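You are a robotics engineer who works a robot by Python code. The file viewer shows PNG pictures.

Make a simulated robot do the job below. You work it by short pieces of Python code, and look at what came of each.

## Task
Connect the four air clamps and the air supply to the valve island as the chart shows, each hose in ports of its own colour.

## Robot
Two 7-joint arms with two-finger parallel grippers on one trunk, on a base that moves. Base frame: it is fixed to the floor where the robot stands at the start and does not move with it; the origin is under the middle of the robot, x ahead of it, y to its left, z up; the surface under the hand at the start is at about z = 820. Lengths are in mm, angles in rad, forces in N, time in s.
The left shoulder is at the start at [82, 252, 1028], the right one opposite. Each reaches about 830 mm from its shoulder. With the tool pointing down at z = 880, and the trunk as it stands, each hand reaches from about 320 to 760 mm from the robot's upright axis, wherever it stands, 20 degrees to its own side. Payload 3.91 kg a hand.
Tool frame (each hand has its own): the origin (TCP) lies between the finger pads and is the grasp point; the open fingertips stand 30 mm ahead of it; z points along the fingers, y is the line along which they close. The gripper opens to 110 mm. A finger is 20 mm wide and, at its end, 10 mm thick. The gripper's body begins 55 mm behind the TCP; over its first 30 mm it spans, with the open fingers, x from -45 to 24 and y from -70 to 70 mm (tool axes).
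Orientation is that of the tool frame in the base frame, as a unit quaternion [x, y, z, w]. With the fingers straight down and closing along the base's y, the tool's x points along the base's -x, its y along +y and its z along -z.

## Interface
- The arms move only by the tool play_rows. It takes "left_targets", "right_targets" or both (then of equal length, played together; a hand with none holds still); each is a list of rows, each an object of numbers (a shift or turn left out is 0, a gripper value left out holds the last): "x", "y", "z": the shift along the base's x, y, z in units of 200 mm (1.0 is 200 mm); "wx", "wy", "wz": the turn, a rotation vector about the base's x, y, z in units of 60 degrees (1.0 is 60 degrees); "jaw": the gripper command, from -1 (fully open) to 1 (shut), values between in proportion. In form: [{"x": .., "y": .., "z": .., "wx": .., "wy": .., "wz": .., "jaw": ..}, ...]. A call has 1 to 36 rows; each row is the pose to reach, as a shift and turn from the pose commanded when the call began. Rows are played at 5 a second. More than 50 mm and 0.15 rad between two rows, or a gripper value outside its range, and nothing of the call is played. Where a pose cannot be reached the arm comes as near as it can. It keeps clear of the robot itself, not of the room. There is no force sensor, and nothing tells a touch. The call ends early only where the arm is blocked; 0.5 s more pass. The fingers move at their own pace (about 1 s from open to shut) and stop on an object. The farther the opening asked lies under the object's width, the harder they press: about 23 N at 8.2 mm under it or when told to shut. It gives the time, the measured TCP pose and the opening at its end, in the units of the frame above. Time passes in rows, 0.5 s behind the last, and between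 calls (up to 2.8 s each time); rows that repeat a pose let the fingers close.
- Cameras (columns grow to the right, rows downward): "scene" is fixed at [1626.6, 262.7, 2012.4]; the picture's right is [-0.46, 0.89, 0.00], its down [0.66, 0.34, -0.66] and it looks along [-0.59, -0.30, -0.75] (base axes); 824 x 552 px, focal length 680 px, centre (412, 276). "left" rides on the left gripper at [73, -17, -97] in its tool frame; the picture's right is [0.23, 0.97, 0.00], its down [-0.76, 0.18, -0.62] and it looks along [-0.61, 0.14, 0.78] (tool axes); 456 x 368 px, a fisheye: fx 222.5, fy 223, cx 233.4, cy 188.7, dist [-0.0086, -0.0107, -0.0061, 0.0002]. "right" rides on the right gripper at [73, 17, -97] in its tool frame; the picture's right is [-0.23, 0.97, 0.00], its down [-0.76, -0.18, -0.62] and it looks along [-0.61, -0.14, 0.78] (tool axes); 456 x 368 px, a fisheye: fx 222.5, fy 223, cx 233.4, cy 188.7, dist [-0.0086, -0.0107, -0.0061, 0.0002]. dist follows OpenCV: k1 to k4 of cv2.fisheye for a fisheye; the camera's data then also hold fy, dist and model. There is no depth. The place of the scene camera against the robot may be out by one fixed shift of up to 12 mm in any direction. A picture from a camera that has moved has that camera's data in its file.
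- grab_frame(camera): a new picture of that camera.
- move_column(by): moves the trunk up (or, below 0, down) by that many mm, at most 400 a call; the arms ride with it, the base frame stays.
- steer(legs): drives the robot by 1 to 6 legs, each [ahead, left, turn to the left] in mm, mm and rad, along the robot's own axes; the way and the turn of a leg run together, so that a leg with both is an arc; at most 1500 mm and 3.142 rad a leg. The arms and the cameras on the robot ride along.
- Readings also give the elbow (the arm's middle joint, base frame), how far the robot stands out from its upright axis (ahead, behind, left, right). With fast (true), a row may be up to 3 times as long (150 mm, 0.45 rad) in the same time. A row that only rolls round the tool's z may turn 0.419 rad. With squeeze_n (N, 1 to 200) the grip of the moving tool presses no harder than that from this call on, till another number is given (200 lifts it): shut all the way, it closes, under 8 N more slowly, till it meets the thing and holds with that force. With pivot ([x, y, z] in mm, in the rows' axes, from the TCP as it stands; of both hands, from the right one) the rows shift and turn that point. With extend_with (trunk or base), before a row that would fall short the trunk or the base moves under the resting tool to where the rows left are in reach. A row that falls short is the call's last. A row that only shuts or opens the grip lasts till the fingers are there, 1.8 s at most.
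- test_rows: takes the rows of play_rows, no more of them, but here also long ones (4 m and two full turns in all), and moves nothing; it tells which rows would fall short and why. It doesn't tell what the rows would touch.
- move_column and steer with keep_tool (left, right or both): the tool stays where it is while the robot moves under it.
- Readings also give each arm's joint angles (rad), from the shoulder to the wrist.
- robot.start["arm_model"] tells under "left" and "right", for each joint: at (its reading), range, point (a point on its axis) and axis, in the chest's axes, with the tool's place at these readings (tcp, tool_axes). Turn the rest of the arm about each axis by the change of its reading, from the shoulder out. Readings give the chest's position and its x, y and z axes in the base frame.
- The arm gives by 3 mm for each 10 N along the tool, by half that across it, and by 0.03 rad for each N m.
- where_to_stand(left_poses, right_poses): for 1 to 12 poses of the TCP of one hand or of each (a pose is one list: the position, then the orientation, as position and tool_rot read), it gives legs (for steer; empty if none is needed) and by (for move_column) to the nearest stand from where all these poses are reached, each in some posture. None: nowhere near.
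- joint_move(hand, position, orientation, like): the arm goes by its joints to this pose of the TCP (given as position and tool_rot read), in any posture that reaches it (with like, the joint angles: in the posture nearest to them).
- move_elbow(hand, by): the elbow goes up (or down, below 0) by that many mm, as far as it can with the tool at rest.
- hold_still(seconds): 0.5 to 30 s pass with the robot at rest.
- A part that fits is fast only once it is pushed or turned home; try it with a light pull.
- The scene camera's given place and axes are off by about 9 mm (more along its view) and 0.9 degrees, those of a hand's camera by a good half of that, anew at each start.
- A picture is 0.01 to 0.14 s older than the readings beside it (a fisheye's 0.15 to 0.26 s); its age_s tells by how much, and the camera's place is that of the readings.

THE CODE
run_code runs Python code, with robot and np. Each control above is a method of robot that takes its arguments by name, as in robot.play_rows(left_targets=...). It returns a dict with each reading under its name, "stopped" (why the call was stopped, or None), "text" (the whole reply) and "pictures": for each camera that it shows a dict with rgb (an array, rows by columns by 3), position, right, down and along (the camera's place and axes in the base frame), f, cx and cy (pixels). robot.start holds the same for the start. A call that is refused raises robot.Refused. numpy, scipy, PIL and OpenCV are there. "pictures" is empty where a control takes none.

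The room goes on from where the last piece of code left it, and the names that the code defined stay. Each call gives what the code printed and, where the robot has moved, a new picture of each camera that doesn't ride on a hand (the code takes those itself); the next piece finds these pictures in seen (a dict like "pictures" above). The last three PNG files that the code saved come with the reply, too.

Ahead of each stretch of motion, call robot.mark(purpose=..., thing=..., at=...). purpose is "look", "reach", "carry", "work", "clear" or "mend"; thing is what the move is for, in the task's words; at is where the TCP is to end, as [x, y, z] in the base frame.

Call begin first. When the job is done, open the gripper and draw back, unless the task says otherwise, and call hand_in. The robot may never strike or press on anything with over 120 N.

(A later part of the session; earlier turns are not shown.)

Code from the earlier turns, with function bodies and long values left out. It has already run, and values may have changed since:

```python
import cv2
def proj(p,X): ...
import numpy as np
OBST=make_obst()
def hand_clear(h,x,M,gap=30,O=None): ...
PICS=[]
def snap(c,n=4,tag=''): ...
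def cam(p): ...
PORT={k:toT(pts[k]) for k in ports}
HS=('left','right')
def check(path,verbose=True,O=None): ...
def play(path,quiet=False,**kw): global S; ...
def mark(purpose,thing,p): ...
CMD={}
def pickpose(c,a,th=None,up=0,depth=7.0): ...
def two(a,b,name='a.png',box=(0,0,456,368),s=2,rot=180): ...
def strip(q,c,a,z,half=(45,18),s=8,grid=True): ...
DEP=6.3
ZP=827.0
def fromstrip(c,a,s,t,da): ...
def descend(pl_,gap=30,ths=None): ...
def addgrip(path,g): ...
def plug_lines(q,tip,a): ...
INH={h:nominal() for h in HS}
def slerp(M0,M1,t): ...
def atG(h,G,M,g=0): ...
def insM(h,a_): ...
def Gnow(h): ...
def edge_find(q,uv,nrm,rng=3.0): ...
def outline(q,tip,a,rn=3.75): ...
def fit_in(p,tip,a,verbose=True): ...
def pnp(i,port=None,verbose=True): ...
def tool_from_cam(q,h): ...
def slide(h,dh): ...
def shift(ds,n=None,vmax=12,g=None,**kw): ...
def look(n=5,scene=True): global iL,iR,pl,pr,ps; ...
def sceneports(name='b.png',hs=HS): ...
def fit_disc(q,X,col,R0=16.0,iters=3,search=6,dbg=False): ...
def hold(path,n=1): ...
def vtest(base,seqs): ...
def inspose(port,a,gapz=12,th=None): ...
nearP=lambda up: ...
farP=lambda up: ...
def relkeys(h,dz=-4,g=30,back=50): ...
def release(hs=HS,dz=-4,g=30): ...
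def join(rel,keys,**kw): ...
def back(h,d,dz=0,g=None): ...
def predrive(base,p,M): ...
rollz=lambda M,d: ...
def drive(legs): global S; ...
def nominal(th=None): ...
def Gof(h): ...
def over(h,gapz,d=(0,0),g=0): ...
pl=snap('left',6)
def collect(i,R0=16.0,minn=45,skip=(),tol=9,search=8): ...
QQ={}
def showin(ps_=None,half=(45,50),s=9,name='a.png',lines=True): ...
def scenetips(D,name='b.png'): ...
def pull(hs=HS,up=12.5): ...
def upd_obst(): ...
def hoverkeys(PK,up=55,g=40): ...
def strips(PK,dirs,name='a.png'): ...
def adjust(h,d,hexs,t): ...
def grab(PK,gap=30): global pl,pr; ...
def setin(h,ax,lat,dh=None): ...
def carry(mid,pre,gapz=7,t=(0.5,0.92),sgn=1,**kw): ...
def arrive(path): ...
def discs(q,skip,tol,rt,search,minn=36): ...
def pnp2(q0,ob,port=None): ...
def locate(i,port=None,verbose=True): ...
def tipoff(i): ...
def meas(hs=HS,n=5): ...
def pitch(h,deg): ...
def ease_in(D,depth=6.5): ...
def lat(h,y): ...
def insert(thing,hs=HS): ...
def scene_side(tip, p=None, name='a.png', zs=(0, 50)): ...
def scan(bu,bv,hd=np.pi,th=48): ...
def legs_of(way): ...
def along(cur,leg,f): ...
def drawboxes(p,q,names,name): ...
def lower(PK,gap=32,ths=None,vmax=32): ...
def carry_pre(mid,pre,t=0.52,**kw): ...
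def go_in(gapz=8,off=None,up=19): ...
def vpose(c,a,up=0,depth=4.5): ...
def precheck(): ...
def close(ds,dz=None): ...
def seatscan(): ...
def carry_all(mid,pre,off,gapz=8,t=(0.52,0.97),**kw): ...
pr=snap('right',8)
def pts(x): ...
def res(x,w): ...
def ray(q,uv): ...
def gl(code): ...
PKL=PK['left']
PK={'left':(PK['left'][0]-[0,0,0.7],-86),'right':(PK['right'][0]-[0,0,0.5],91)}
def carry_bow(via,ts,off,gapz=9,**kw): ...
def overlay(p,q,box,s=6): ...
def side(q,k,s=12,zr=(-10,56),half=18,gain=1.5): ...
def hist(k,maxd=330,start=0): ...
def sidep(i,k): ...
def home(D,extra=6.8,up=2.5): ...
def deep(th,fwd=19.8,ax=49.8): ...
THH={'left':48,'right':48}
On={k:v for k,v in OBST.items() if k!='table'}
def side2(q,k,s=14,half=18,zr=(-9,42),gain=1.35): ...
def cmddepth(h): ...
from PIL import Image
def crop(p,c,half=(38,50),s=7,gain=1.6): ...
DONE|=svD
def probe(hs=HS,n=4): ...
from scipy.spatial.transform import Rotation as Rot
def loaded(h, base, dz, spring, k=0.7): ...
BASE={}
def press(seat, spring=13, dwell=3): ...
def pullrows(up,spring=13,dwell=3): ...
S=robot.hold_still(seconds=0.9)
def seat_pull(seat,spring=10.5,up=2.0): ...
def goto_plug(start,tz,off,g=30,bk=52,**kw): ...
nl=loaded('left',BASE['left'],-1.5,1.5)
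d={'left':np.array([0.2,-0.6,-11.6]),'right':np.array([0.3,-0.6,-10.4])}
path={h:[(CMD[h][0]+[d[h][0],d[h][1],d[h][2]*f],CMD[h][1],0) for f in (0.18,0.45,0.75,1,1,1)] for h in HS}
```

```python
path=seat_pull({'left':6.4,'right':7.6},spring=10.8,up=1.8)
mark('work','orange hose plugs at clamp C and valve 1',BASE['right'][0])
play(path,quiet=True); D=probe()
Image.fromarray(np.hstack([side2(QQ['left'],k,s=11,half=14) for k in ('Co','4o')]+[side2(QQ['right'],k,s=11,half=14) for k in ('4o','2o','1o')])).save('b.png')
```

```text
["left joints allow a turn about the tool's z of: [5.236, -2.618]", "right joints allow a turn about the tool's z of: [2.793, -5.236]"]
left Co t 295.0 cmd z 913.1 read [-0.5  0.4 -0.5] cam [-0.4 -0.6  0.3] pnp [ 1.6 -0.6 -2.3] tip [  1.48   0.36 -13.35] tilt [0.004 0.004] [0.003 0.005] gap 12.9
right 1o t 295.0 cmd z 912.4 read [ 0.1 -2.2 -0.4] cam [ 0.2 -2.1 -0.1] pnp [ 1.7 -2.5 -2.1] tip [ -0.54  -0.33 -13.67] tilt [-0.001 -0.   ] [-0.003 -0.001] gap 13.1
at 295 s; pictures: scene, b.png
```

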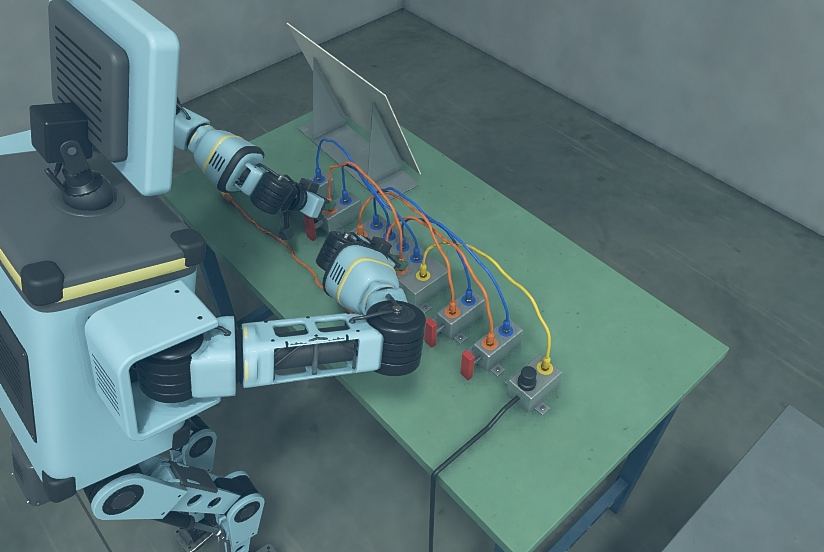

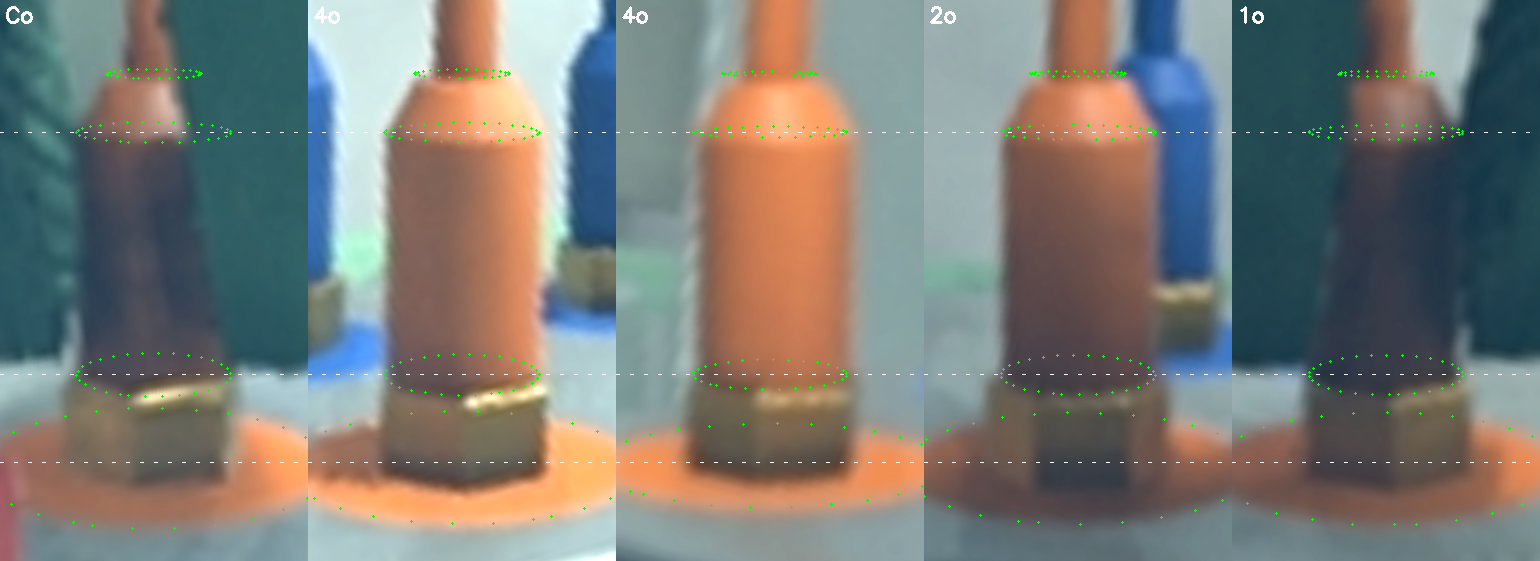

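```python
idx=[i for i in range(len(PICS)) if PICS[i]['cam']=='left' and PICS[i]['S']['clock'] in (246.2,251.8,288.9,292.5,295.0)]
print(idx)
ims=[]
for i in idx:
    q=locate(i,'Co'); im=side(q,'Co',s=18,zr=(-9,16),half=20,gain=1.5); c=PORT['Co']
    cv2.putText(im,'%.1f'%PICS[i]['S']['clock'],(60,22),0,0.6,(255,255,0),2); ims.append(im)
    x,M=tool_from_cam(q,'left'); print(x.round(2),q['position'].round(1))
ims.append(side(QQ['left'],'4o',s=18,zr=(-9,16),half=20,gain=1.2))
ims=ims[:6]
while len(ims)<6: ims.append(ims[0]*0)
Image.fromarray(np.vstack([np.hstack(ims[:2]),np.hstack(ims[2:4]),np.hstack(ims[4:6])])).save('a.png')
```

```text
[252, 273, 331, 335, 337]
 pnp ['3o'] [0.16 1.72 1.3 ] [-2.1  1.8 -2. ] res 0.02
[ 792.47 -242.02  906.86] [ 910.6 -198.1  917.6]
 pnp ['Do', 'Co', '3o'] [ 0.43 -2.48 -1.54] [ 3.5 -0.9  0.3] res 0.05
[ 789.92 -240.59  907.81] [ 908.2 -197.5  919.7]
 pnp ['Do', 'Co', '3o'] [ 0.77 -1.56 -1.45] [ 2.6 -0.5  0.8] res 0.04
[ 789.75 -242.84  910.05] [ 908.2 -200.3  922.4]
 pnp ['Do', 'Co', '3o'] [ 0.65 -1.08 -1.25] [ 2.8 -1.3 -0.6] res 0.05
[ 789.3  -243.    917.93] [ 907.8 -200.3  929.6]
 pnp ['Do', 'Co', '3o'] [ 1.23 -2.12 -1.66] [ 3.5 -0.7  0.5] res 0.07
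[ 789.8  -243.09  910.83] [ 908.2 -200.4  923.3]
at 295 s; pictures: a.png
```

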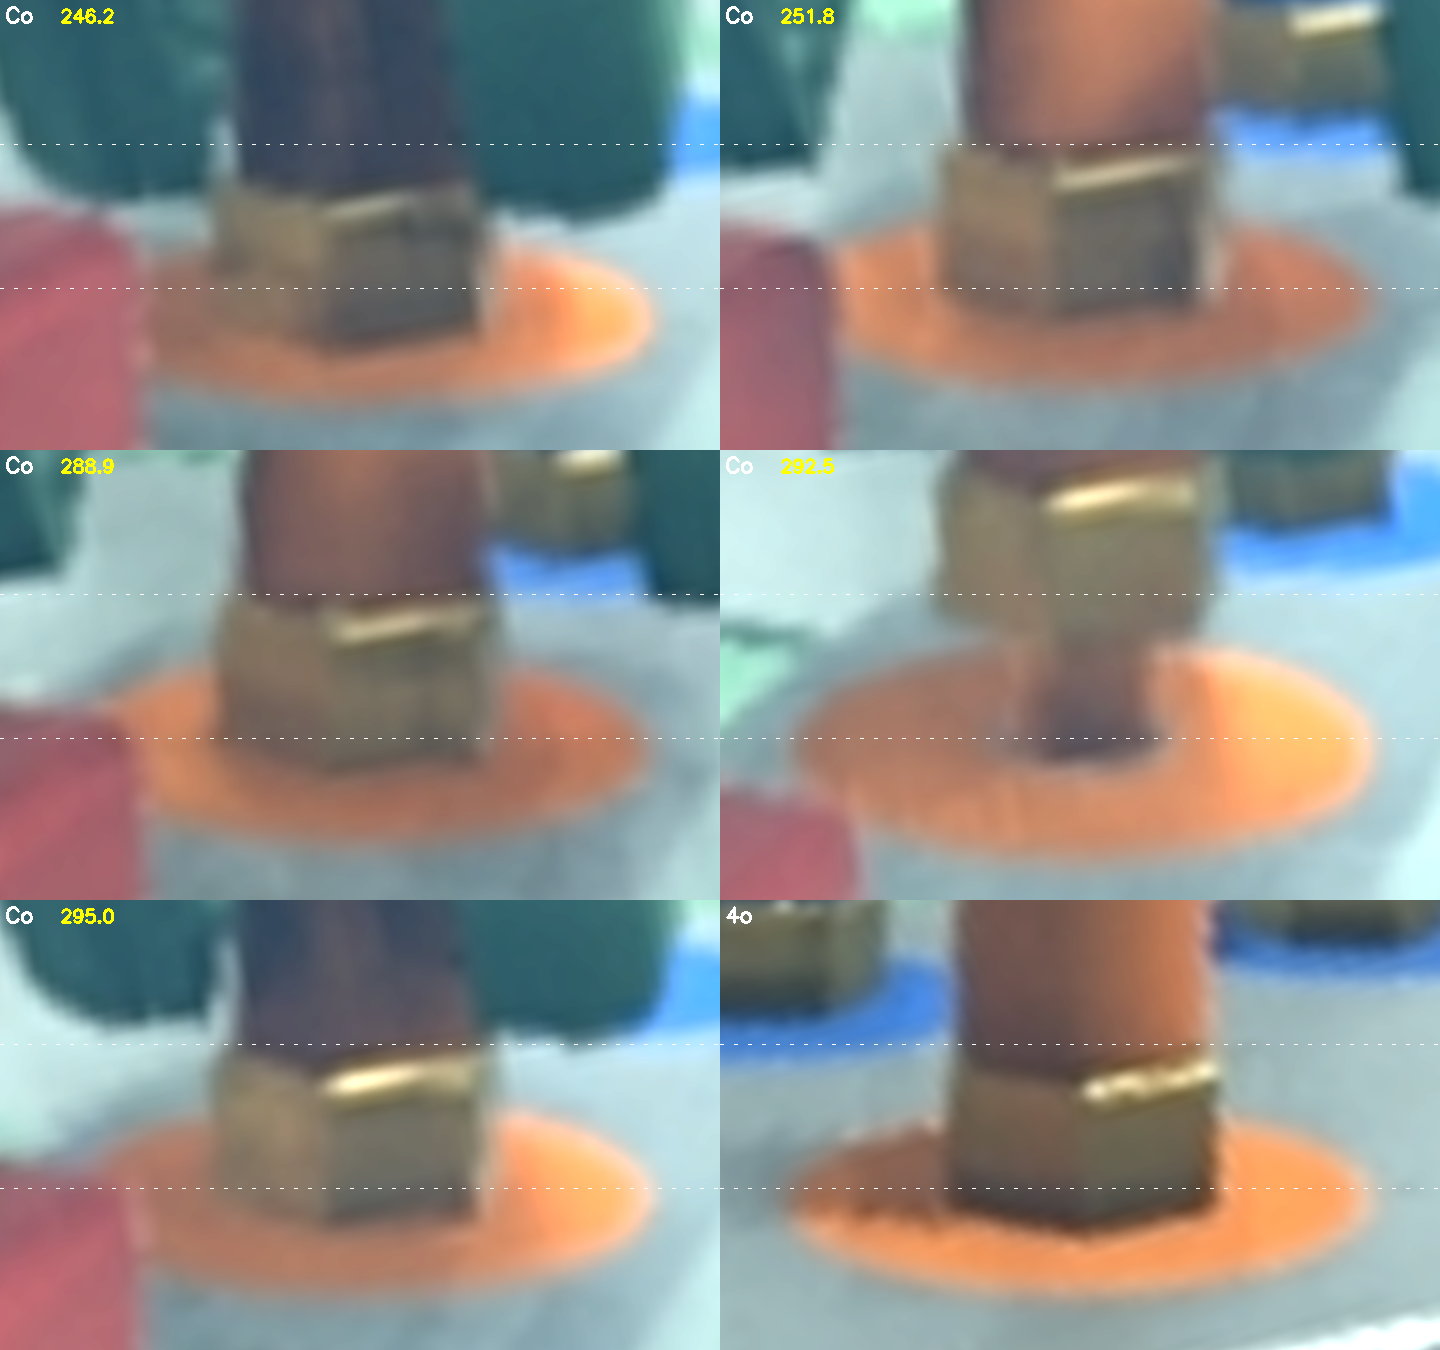

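```python
nr=loaded('right',BASE['right'],-1.8,1.8)
path={'left':[loaded('left',BASE['left'],-s,s) for s in (2,7,11,11,11,11)],'right':[loaded('right',BASE['right'],0,0)]+[nr]*5}
mark('work','orange hose plug at clamp C',BASE['left'][0])
play(path,quiet=True); D=probe()
ims=[side(locate(i,'Co'),'Co',s=18,zr=(-9,16),half=20,gain=1.5) for i in (337,iL)]
Image.fromarray(np.hstack(ims)).save('a.png')
```

```text
["left joints allow a turn about the tool's z of: [5.236, -2.618]", "right joints allow a turn about the tool's z of: [2.793, -5.236]"]
left Co t 296.3 cmd z 900.3 read [ 2.2  1.3 12.2] cam [ 2.3  0.5 12.6] pnp [ 3.1 -0.2 10. ] tip [ -0.05  -0.1  -13.8 ] tilt [-0.     0.002] [0.001 0.001] gap 12.9
right 1o t 296.3 cmd z 908.8 read [ 1.4 -2.2  3. ] cam [ 1.4 -1.8  3.4] pnp [ 2.8 -2.3  1.4] tip [ -0.7   -0.35 -13.68] tilt [-0.01  -0.004] [-0.01  -0.003] gap 13.1
 pnp ['Do', 'Co', '3o'] [ 1.23 -2.12 -1.66] [ 3.5 -0.7  0.5] res 0.07
 pnp ['Do', 'Co'] [ 1.23 -2.13 -0.38] [2.4 1.3 0.9] res 0.04
at 296 s; pictures: scene, a.png
```

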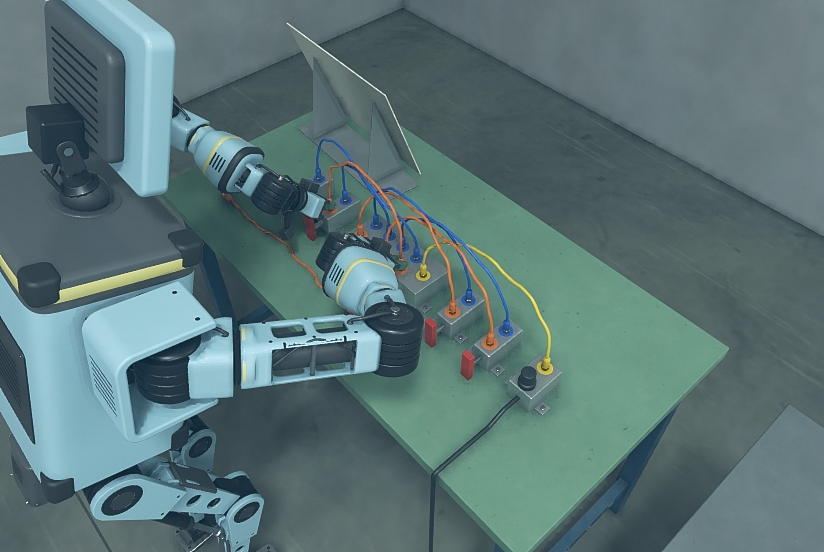

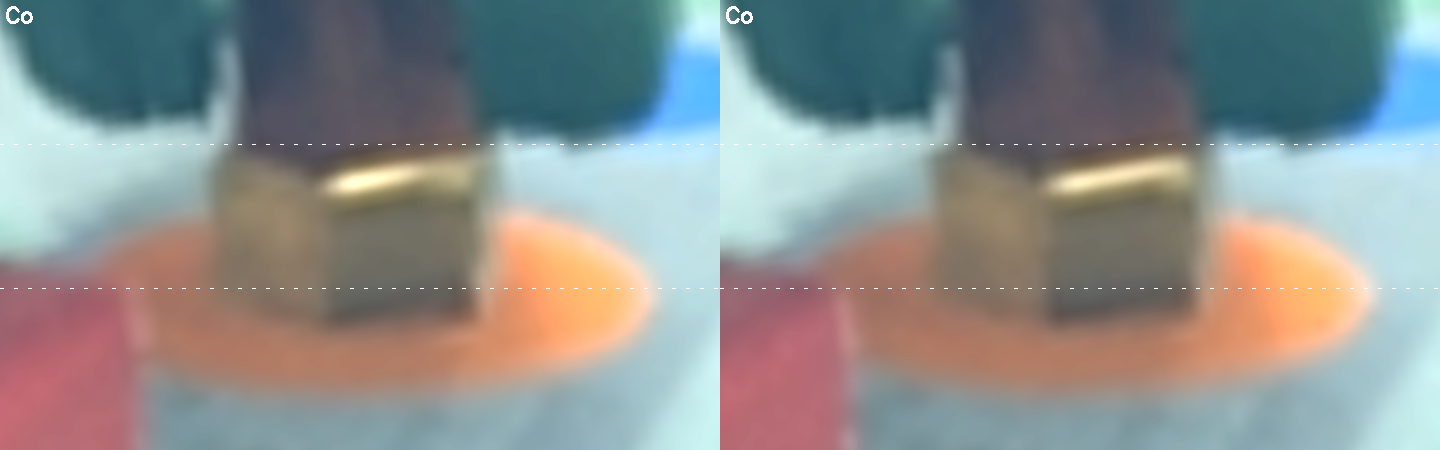

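```python
print(PKL, PK, THH, DEP, ZP)
ps=snap('scene',4)
Image.fromarray(ps['rgb'][150:360,180:460]).resize((1400,1050),Image.LANCZOS).save('a.png')
Image.fromarray(np.hstack([pl['rgb'],pr['rgb']])).resize((1824,736),Image.LANCZOS).save('b.png')
```

```text
(array([ 909.9786002 , -502.25217445,  827.        ]), -91) {'left': (array([ 939.4, -287. ,  826.3]), -86), 'right': (array([916.35199355, 216.64971214, 826.5       ]), 91)} {'left': 48, 'right': 48} 6.3 827.0
at 296 s; pictures: a.png, b.png
```

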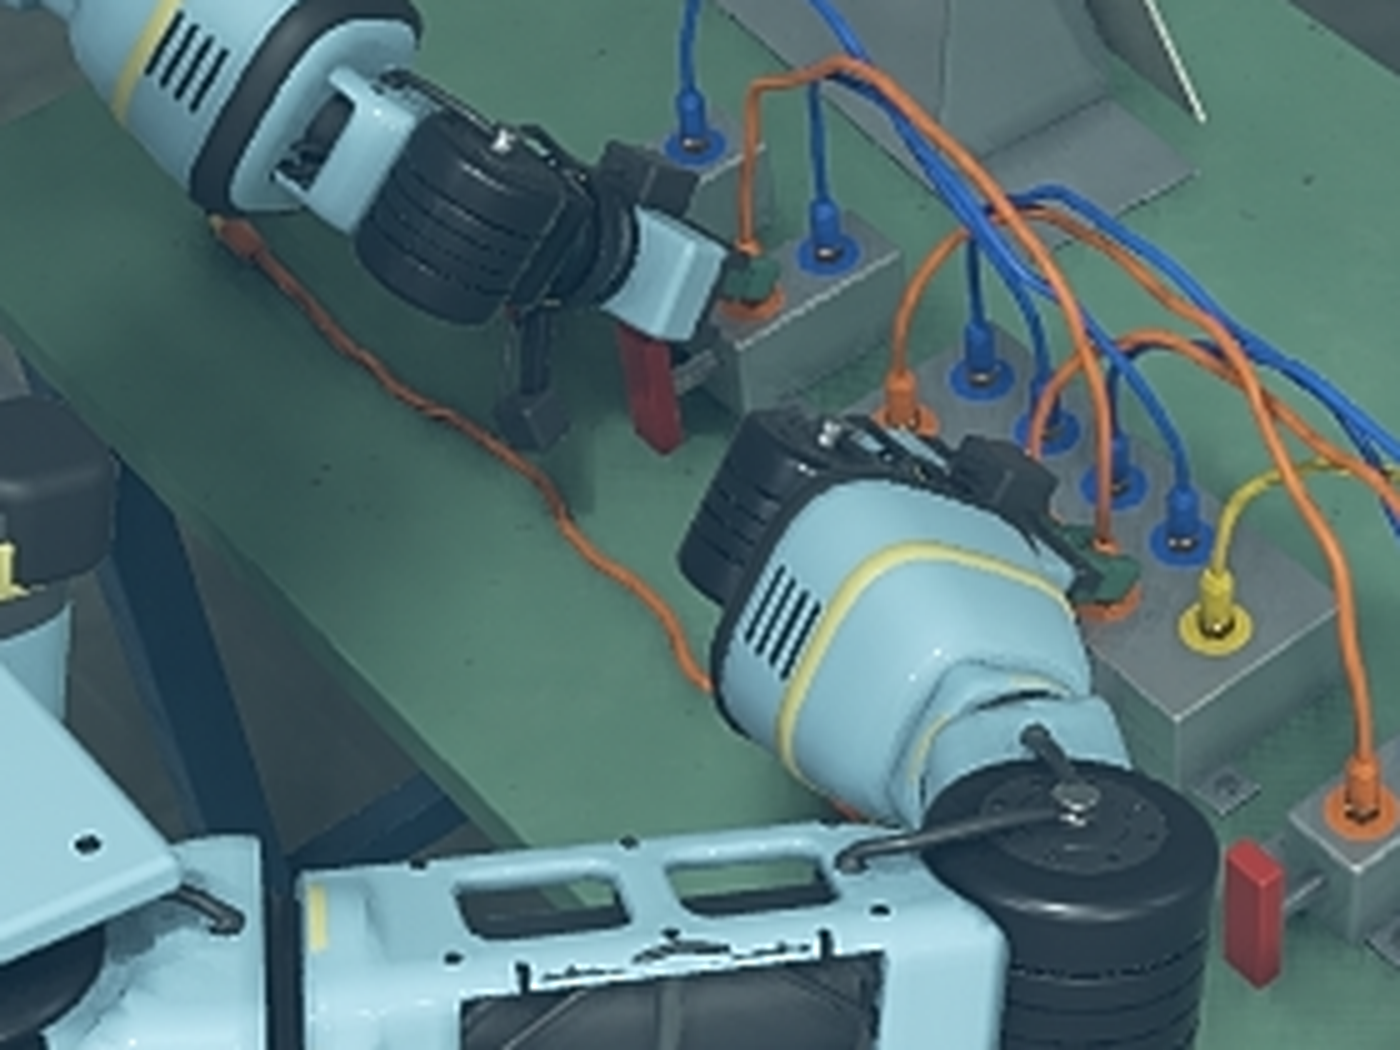

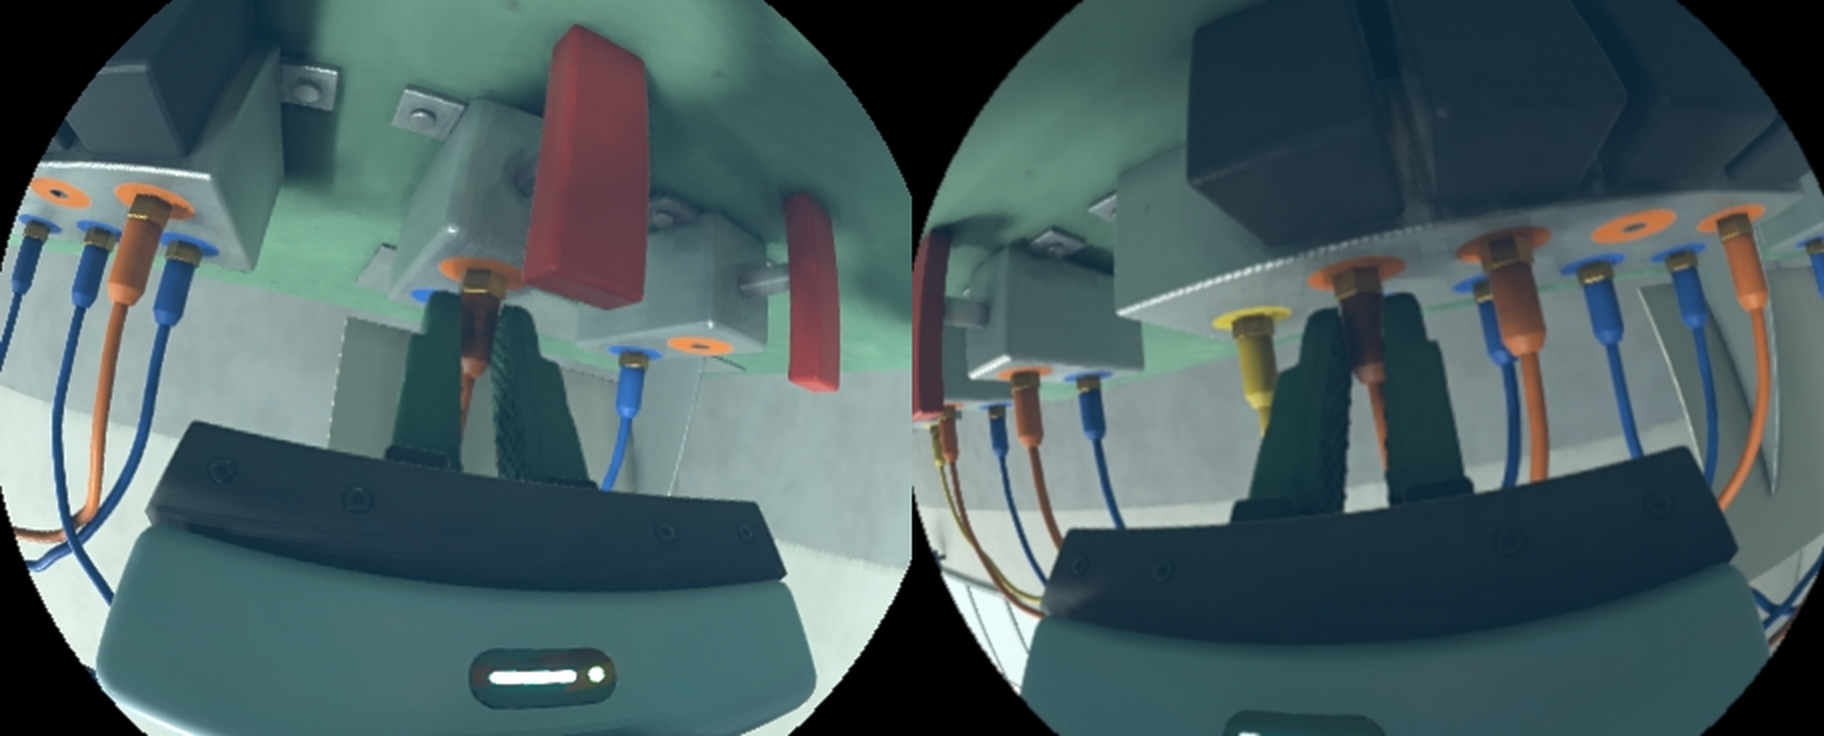

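```python
sc=[i for i in range(len(PICS)) if PICS[i]['cam']=='scene']; print([(i,PICS[i]['S']['clock']) for i in sc[-8:]])
p_=[PICS[i] for i in sc if 268<PICS[i]['S']['clock']<270][-1]
PK={'left':(PKL[0].copy(),-91),'right':(np.array([904.,0,827]),91)}
Image.fromarray(np.hstack([strip(cam(p_),PK[h][0],PK[h][1],ZP) for h in HS])).save('a.png')
for h in HS:
    for dy in (-10,-5,0,5,8,10,14):
        p,M=pickpose(PK[h][0],PK[h][1]+dy,48,depth=DEP); O={k:v for k,v in OBST.items() if k!='table'}
        print(h,dy,p.round(),[(round(float(c[0])),c[1]) for c in (hand_clear(h,p,M,30,O=O),hand_clear(h,p+[0,0,30],M,36,O=O))])
print(list(OBST), list(On))
```

```text
[(296, 262.7), (299, 265.2), (302, 266.2), (305, 267.3), (308, 268.3), (311, 269.2), (314, 269.2), (341, 296.3)]
left -10 [ 913. -489.  850.] [(35, 'redD'), (48, 'redD')]
left -5 [ 911. -489.  850.] [(32, 'redD'), (49, 'redD')]
left 0 [ 910. -489.  850.] [(31, 'redD'), (51, 'redD')]
left 5 [ 909. -489.  850.] [(35, 'redD'), (54, 'redD')]
left 8 [ 908. -489.  850.] [(38, 'redD'), (55, 'redD')]
left 10 [ 908. -489.  850.] [(39, 'redD'), (53, 'redD')]
left 14 [ 907. -489.  850.] [(42, 'redD'), (51, 'redD')]
right -10 [902. -13. 850.] [(0, 'sol'), (28, 'sol')]
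right -5 [903. -13. 850.] [(0, 'sol'), (29, 'sol')]
right 0 [904. -13. 850.] [(0, 'sol'), (30, 'sol')]
right 5 [905. -13. 850.] [(4, 'sol'), (31, 'sol')]
right 8 [906. -13. 850.] [(7, 'sol'), (32, 'sol')]
right 10 [907. -13. 850.] [(10, 'sol'), (33, 'sol')]
right 14 [907. -13. 850.] [(16, 'sol'), (36, 'sol')]
['chart', 'sup1', 'sup2', 'island', 'sol', 'clA', 'redA', 'clB', 'redB', 'clC', 'redC', 'clD', 'redD', 'supply', 'knob', 'table', 'plug2o', 'plugBo', 'plug2b', 'plugAb', 'plugBb', 'plug4b', 'plugSy', 'plugIy', 'plugDb', 'plug3b', 'plugCb', 'plug1b', 'plugAo', 'plug4o'] ['chart', 'sup1', 'sup2', 'island', 'sol', 'clA', 'redA', 'clB', 'redB', 'clC', 'redC', 'clD', 'redD', 'supply', 'knob', 'plug2o', 'plugBo', 'plug2b', 'plugAb', 'plugBb', 'plug4b', 'plugSy', 'plugIy', 'plugDb', 'plug3b', 'plugCb', 'plug1b', 'plugCo', 'plug1o']
at 296 s; pictures: a.png
```

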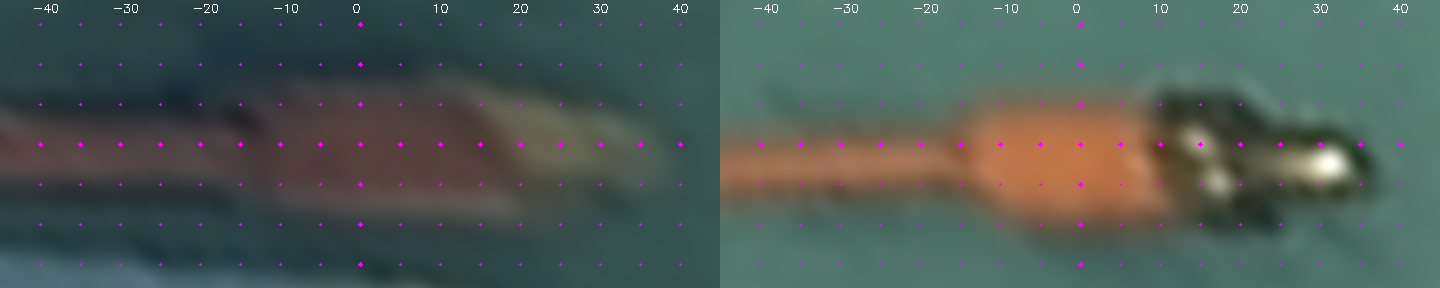

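```python
DONE|={'1o','Co'}; upd_obst(); On={k:v for k,v in OBST.items() if k!='table'}
PK={'left':(np.array([909.,-503.5,827]),-91),'right':(np.array([906.,-1,827]),99)}
nl=loaded('left',BASE['left'],-1.8,1.8); nr=(*CMD['right'],0)
rel={'left':[loaded('left',BASE['left'],-6,6),nl,nl,(nl[0],nl[1],30)],'right':[nr,nr,nr,(nr[0],nr[1],30)]}
hk=hoverkeys(PK,g=36); keys={}
for h in HS:
    p,M,_=rel[h][-1]; ph,Mh,_=hk[h][0]; b=p-62*M[:,2]
    keys[h]=[(p-30*M[:,2],M,30),(b+0.08*(ph-b),slerp(M,Mh,0.06),30),(b+0.55*(ph-b)+[8,0,22],slerp(M,Mh,0.52),34),hk[h][0]]
    print(h,np.degrees(Rot.from_matrix(Mh@M.T).magnitude()).round())
path=hold(join(rel,keys,vmax=38,wmax=0.135,ease=0.25)); rp=check(path)
for a,b in zip(path['left'],path['right']):
    print(a[0].round(),b[0].round(),round(a[2]),[(int(c[0]),c[1]) for c in (hand_clear('left',a[0],a[1],32),hand_clear('right',b[0],b[1],32))])
```

```text
left 126.0
right 125.0
left rows 26 arm (75, 'redC', 10, 0) hand (3, 'plugCo', 83, 2) margin 0.33 err 0.000 [ 2.02  0.79 -2.23  1.83  1.14 -1.64 -0.46] sw 116
right rows 26 arm (102, 'sol', 10, 0) hand (2, 'plug1o', 83, 0) margin 0.21 err 0.000 [ 1.9  -0.01 -2.06  1.47  1.44 -1.79 -0.24] sw 112
arm-arm 105
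every row is in reach
[ 786. -243.  905.] [786.  19. 909.] 0 [(10, 'plugCo'), (9, 'plug1o')]
[ 787. -243.  910.] [786.  19. 909.] 0 [(10, 'plugCo'), (9, 'plug1o')]
[ 787. -243.  910.] [786.  19. 909.] 0 [(10, 'plugCo'), (9, 'plug1o')]
[ 787. -243.  910.] [786.  19. 909.] 30 [(10, 'plugCo'), (9, 'plug1o')]
[ 794. -240.  916.] [793.  19. 916.] 30 [(11, 'plugCo'), (10, 'plug1o')]
[ 806. -239.  927.] [805.  19. 927.] 30 [(22, 'redC'), (21, 'plug1o')]
[ 826. -245.  941.] [826.  18. 941.] 30 [(31, 'redC'), (44, 'plug1o')]
[ 842. -260.  947.] [842.  15. 947.] 30 [(33, 'redC'), (59, 'plug1o')]
[ 852. -276.  948.] [852.  13. 947.] 30 [(33, 'redC'), (59, 'sol')]
[ 860. -293.  948.] [859.  11. 947.] 31 [(39, 'redC'), (61, 'sol')]
[ 866. -309.  948.] [865.   9. 947.] 31 [(48, 'redD'), (64, 'sol')]
[ 870. -325.  948.] [870.   7. 947.] 32 [(49, 'redD'), (67, 'sol')]
[ 874. -341.  948.] [874.   5. 947.] 33 [(50, 'redD'), (68, 'sol')]
[ 878. -356.  948.] [877.   3. 947.] 33 [(50, 'redD'), (71, 'sol')]
[ 882. -372.  948.] [881.   1. 947.] 34 [(53, 'redD'), (74, 'sol')]
[ 886. -387.  947.] [885.  -1. 947.] 34 [(59, 'redD'), (74, 'sol')]
[ 890. -402.  945.] [889.  -3. 944.] 35 [(65, 'redD'), (72, 'sol')]
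[ 894. -417.  941.] [893.  -5. 940.] 35 [(72, 'redD'), (68, 'sol')]
[ 898. -431.  935.] [897.  -7. 935.] 35 [(81, 'redD'), (64, 'sol')]
[ 901. -446.  929.] [900.  -8. 929.] 35 [(75, 'redD'), (59, 'sol')]
[ 904. -460.  922.] [903. -10. 922.] 36 [(71, 'redD'), (54, 'sol')]
[ 906. -472.  915.] [905. -12. 915.] 36 [(70, 'redD'), (50, 'sol')]
[ 908. -481.  910.] [907. -13. 910.] 36 [(66, 'redD'), (48, 'sol')]
[ 909. -487.  907.] [908. -14. 907.] 36 [(63, 'redD'), (47, 'sol')]
[ 909. -490.  905.] [908. -14. 905.] 36 [(63, 'redD'), (46, 'sol')]
[ 909. -490.  905.] [908. -14. 905.] 36 [(63, 'redD'), (46, 'sol')]
at 296 s; pictures: scene
```

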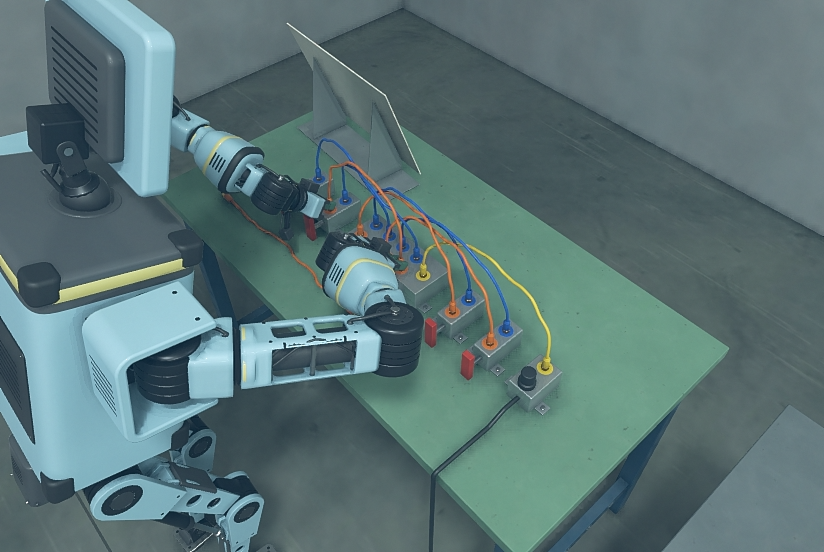

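```python
mark('clear','orange hose plugs at clamp C and valve 1',nr[0])
play({h:path[h][:4] for h in HS},quiet=True); D=probe()
im1=np.hstack([side2(QQ['left'],k,s=11,half=14) for k in ('Co','4o')]+[side2(QQ['right'],k,s=11,half=14) for k in ('4o','2o','1o')])
Image.fromarray(im1).save('b.png')
```

```text
["left joints allow a turn about the tool's z of: [5.236, -2.618]", "right joints allow a turn about the tool's z of: [2.793, -5.236]"]
left Co t 298.3 cmd z 909.5 read [-1.8 -0.4 -1.7] cam [-1.3 -0.3 -0.7] pnp [-0.6 -1.1 -0.7] tip [ -1.5   -0.32 -15.36] tilt [0.005 0.005] [0.005 0.006] gap 30.1
right 1o t 298.3 cmd z 908.8 read [ 1.1 -0.8 -2. ] cam [ 0.9 -1.6 -1.4] pnp [ 1.3 -2.7 -1.3] tip [ -1.65  -0.65 -16.55] tilt [ 0.003 -0.001] [ 0.004 -0.002] gap 30.1
at 298 s; pictures: scene, b.png
```

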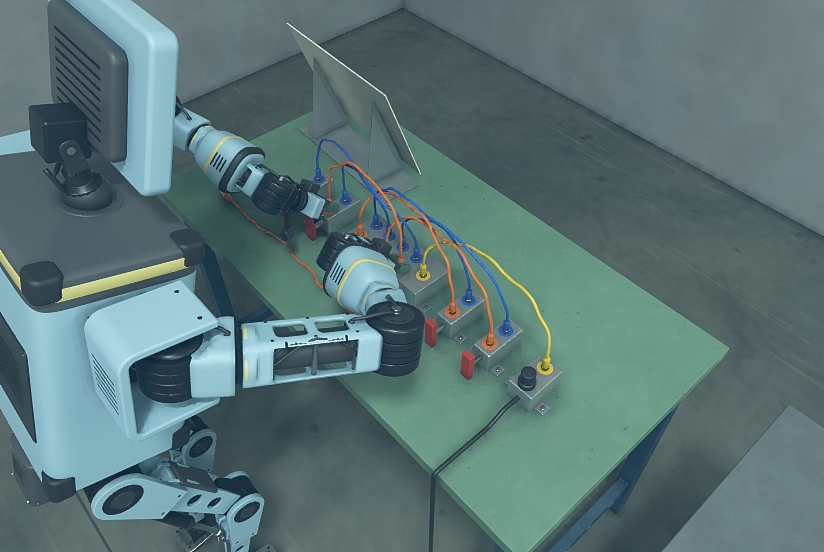

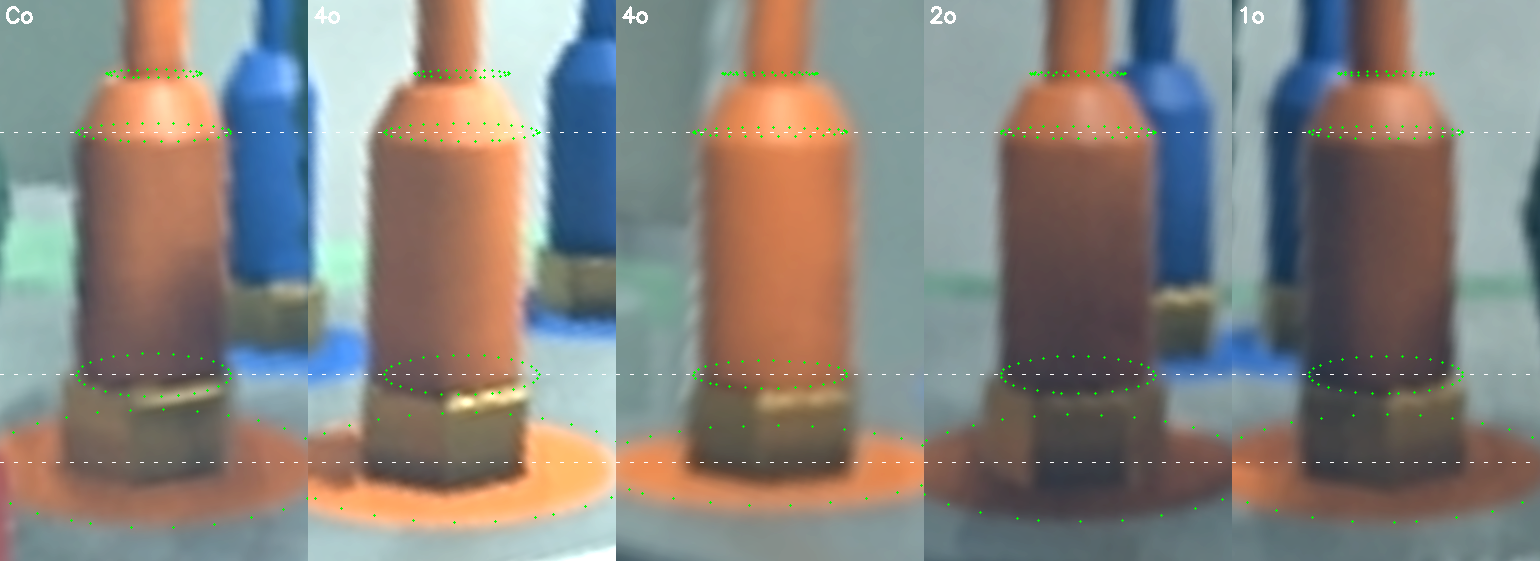

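```python
svD=set(DONE); DONE.discard('Co')
rows=[]
for i in (331,iL):
    q=locate(i,'Co'); rows.append(np.hstack([side2(q,k,s=11,half=14) for k in ('Co','Cb','Db','4o','4b')]))
DONE|=svD
Image.fromarray(np.vstack(rows)).save('b.png')
```

```text
pnp ['Do', 'Co', '3o'] [ 0.77 -1.56 -1.45] [ 2.6 -0.5  0.8] res 0.04
 pnp ['Do', 'Co', '3o'] [ 0.41  0.27 -2.09] [ 0.5 -0.6 -0. ] res 0.05
at 298 s; pictures: b.png
```

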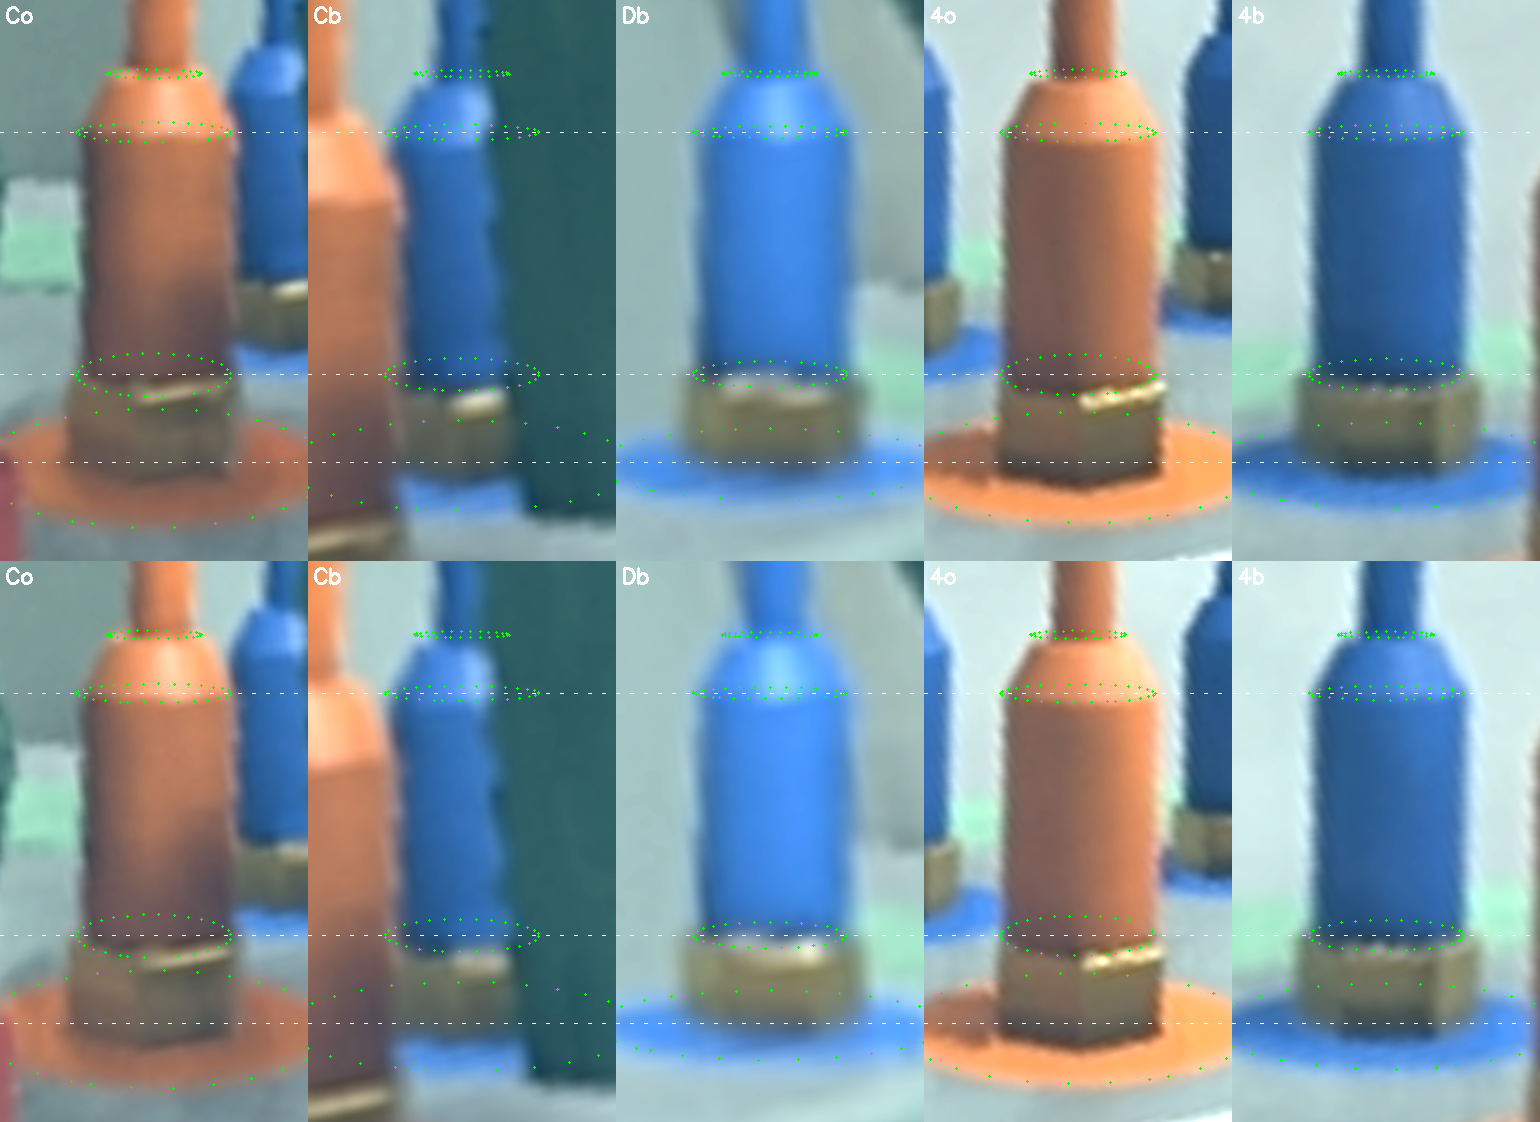

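```python
mark('reach','last orange hose (valve 3 to clamp D)',path['right'][-1][0])
play({h:path[h][4:] for h in HS}); look(5); strips(PK,{'left':-91,'right':91}); two(pl,pr,'b.png')
```

```text
["left joints allow a turn about the tool's z of: [2.618, -3.665]", "right joints allow a turn about the tool's z of: [3.142, -2.793]"]
left p [ 907.8 -490.   904.4] err [-1.4  0.2 -0.3] [-0. -0.  3.] gap 36.0 q [ 2.05  0.79 -2.25  1.84  1.15 -1.64 -0.45] sw 117 clr 94 redD
right p [909.6 -15.1 904.1] err [ 1.5 -1.  -0.6] [-5. -2.  3.] gap 35.8 q [ 1.92 -0.01 -2.07  1.49  1.46 -1.78 -0.23] sw 113 clr 121 sol
t 303.9 chest [1335.6  -94.3 1207.6]
at 304 s; pictures: scene, a.png, b.png
```

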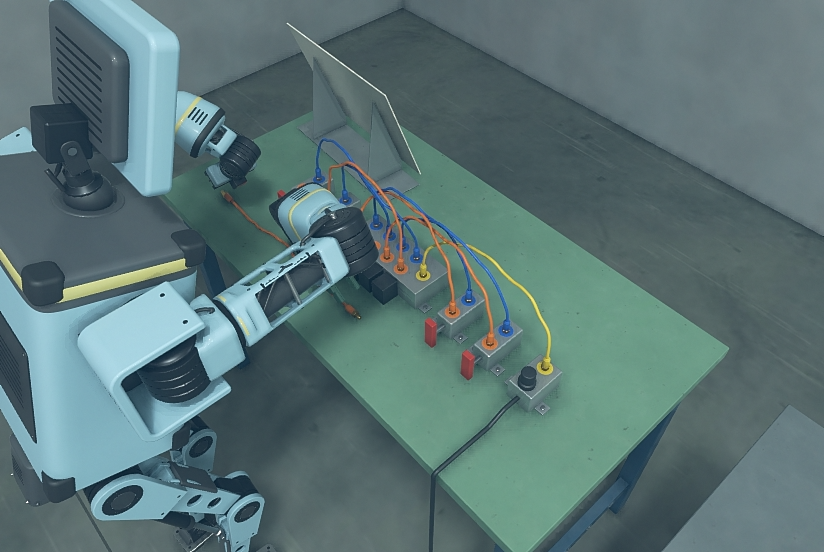

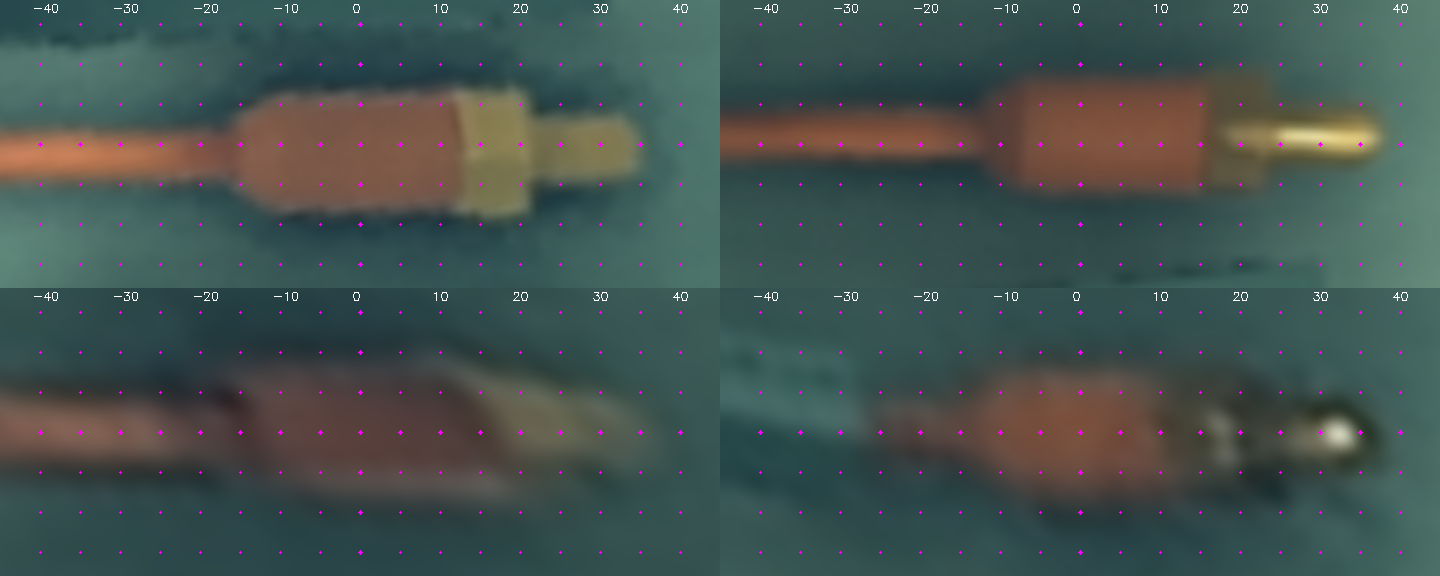

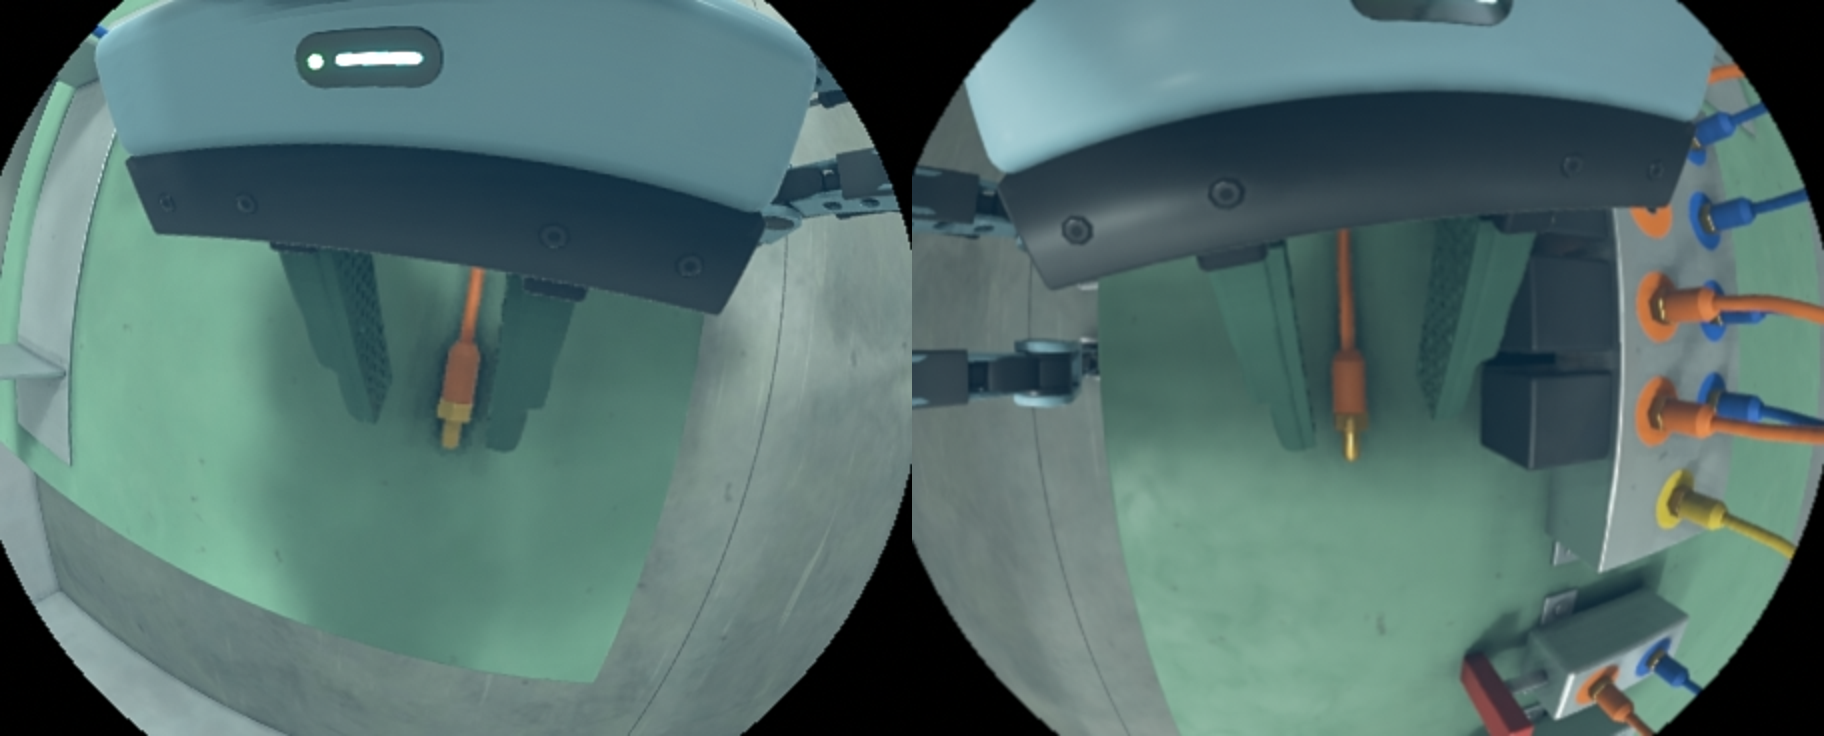

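```python
adjust('left',-91,12.7,-0.9); adjust('right',91,15.7,1.2)
PK={'left':(PK['left'][0]-[0,0,0.6]+[0.7,0,0],-90),'right':(PK['right'][0]-[0,0,0.6]+[-0.7,0.5,0],101)}
print(PK)
q=cam(pr); im=cv2.resize(pr['rgb'],None,fx=3,fy=3,interpolation=cv2.INTER_CUBIC); ub=PORT['2b'][0]
for z in (870,820):
    X=np.array([[ub+119,v,z] for v in np.arange(-100,39,3)]+[[u,38,z] for u in np.arange(ub+75,ub+119,3)])
    for x,y in proj(q,X): cv2.circle(im,(int(x*3+1),int(y*3+1)),1,(255,0,255),-1)
Image.fromarray(im[::-1,::-1].copy()).save('b.png')
path=lower(PK,gap=30,vmax=24); rp=check(path,O=On)
for a,b in zip(path['left'],path['right']): print(a[0].round(1),b[0].round(1),hand_clear('right',b[0],b[1],30,O=On)[:2])
```

```text
{'left': (array([ 908.8053728 , -503.18433853,  826.4       ]), -90), 'right': (array([904.05306127,   2.17864589, 826.4       ]), 101)}
left rows 5 arm (50, 'redD', 10, 3) hand (32, 'redD', 60, 4) margin 0.32 err 0.000 [ 1.91  0.75 -2.24  1.74  1.09 -1.57 -0.41] sw 118
right rows 5 arm (77, 'sol', 10, 3) hand (10, 'sol', 0, 4) margin 0.24 err 0.000 [ 1.82 -0.04 -2.14  1.4   1.37 -1.71 -0.25] sw 113
arm-arm 130
every row is in reach
[ 909.  -490.1  895.4] [907.4 -12.7 895.4] (np.float64(43.74244881722831), 'sol')
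[ 908.8 -489.9  877. ] [906.6 -10.9 877. ] (np.float64(30.71379703760877), 'sol')
[ 908.8 -489.9  858.5] [906.6 -10.9 858.5] (np.float64(15.181423234888882), 'sol')
[ 908.8 -489.9  849.1] [906.6 -10.9 849.1] (np.float64(9.913240762054071), 'sol')
[ 908.8 -489.9  849.1] [906.6 -10.9 849.1] (np.float64(9.913240762054071), 'sol')
at 304 s; pictures: scene, b.png
```

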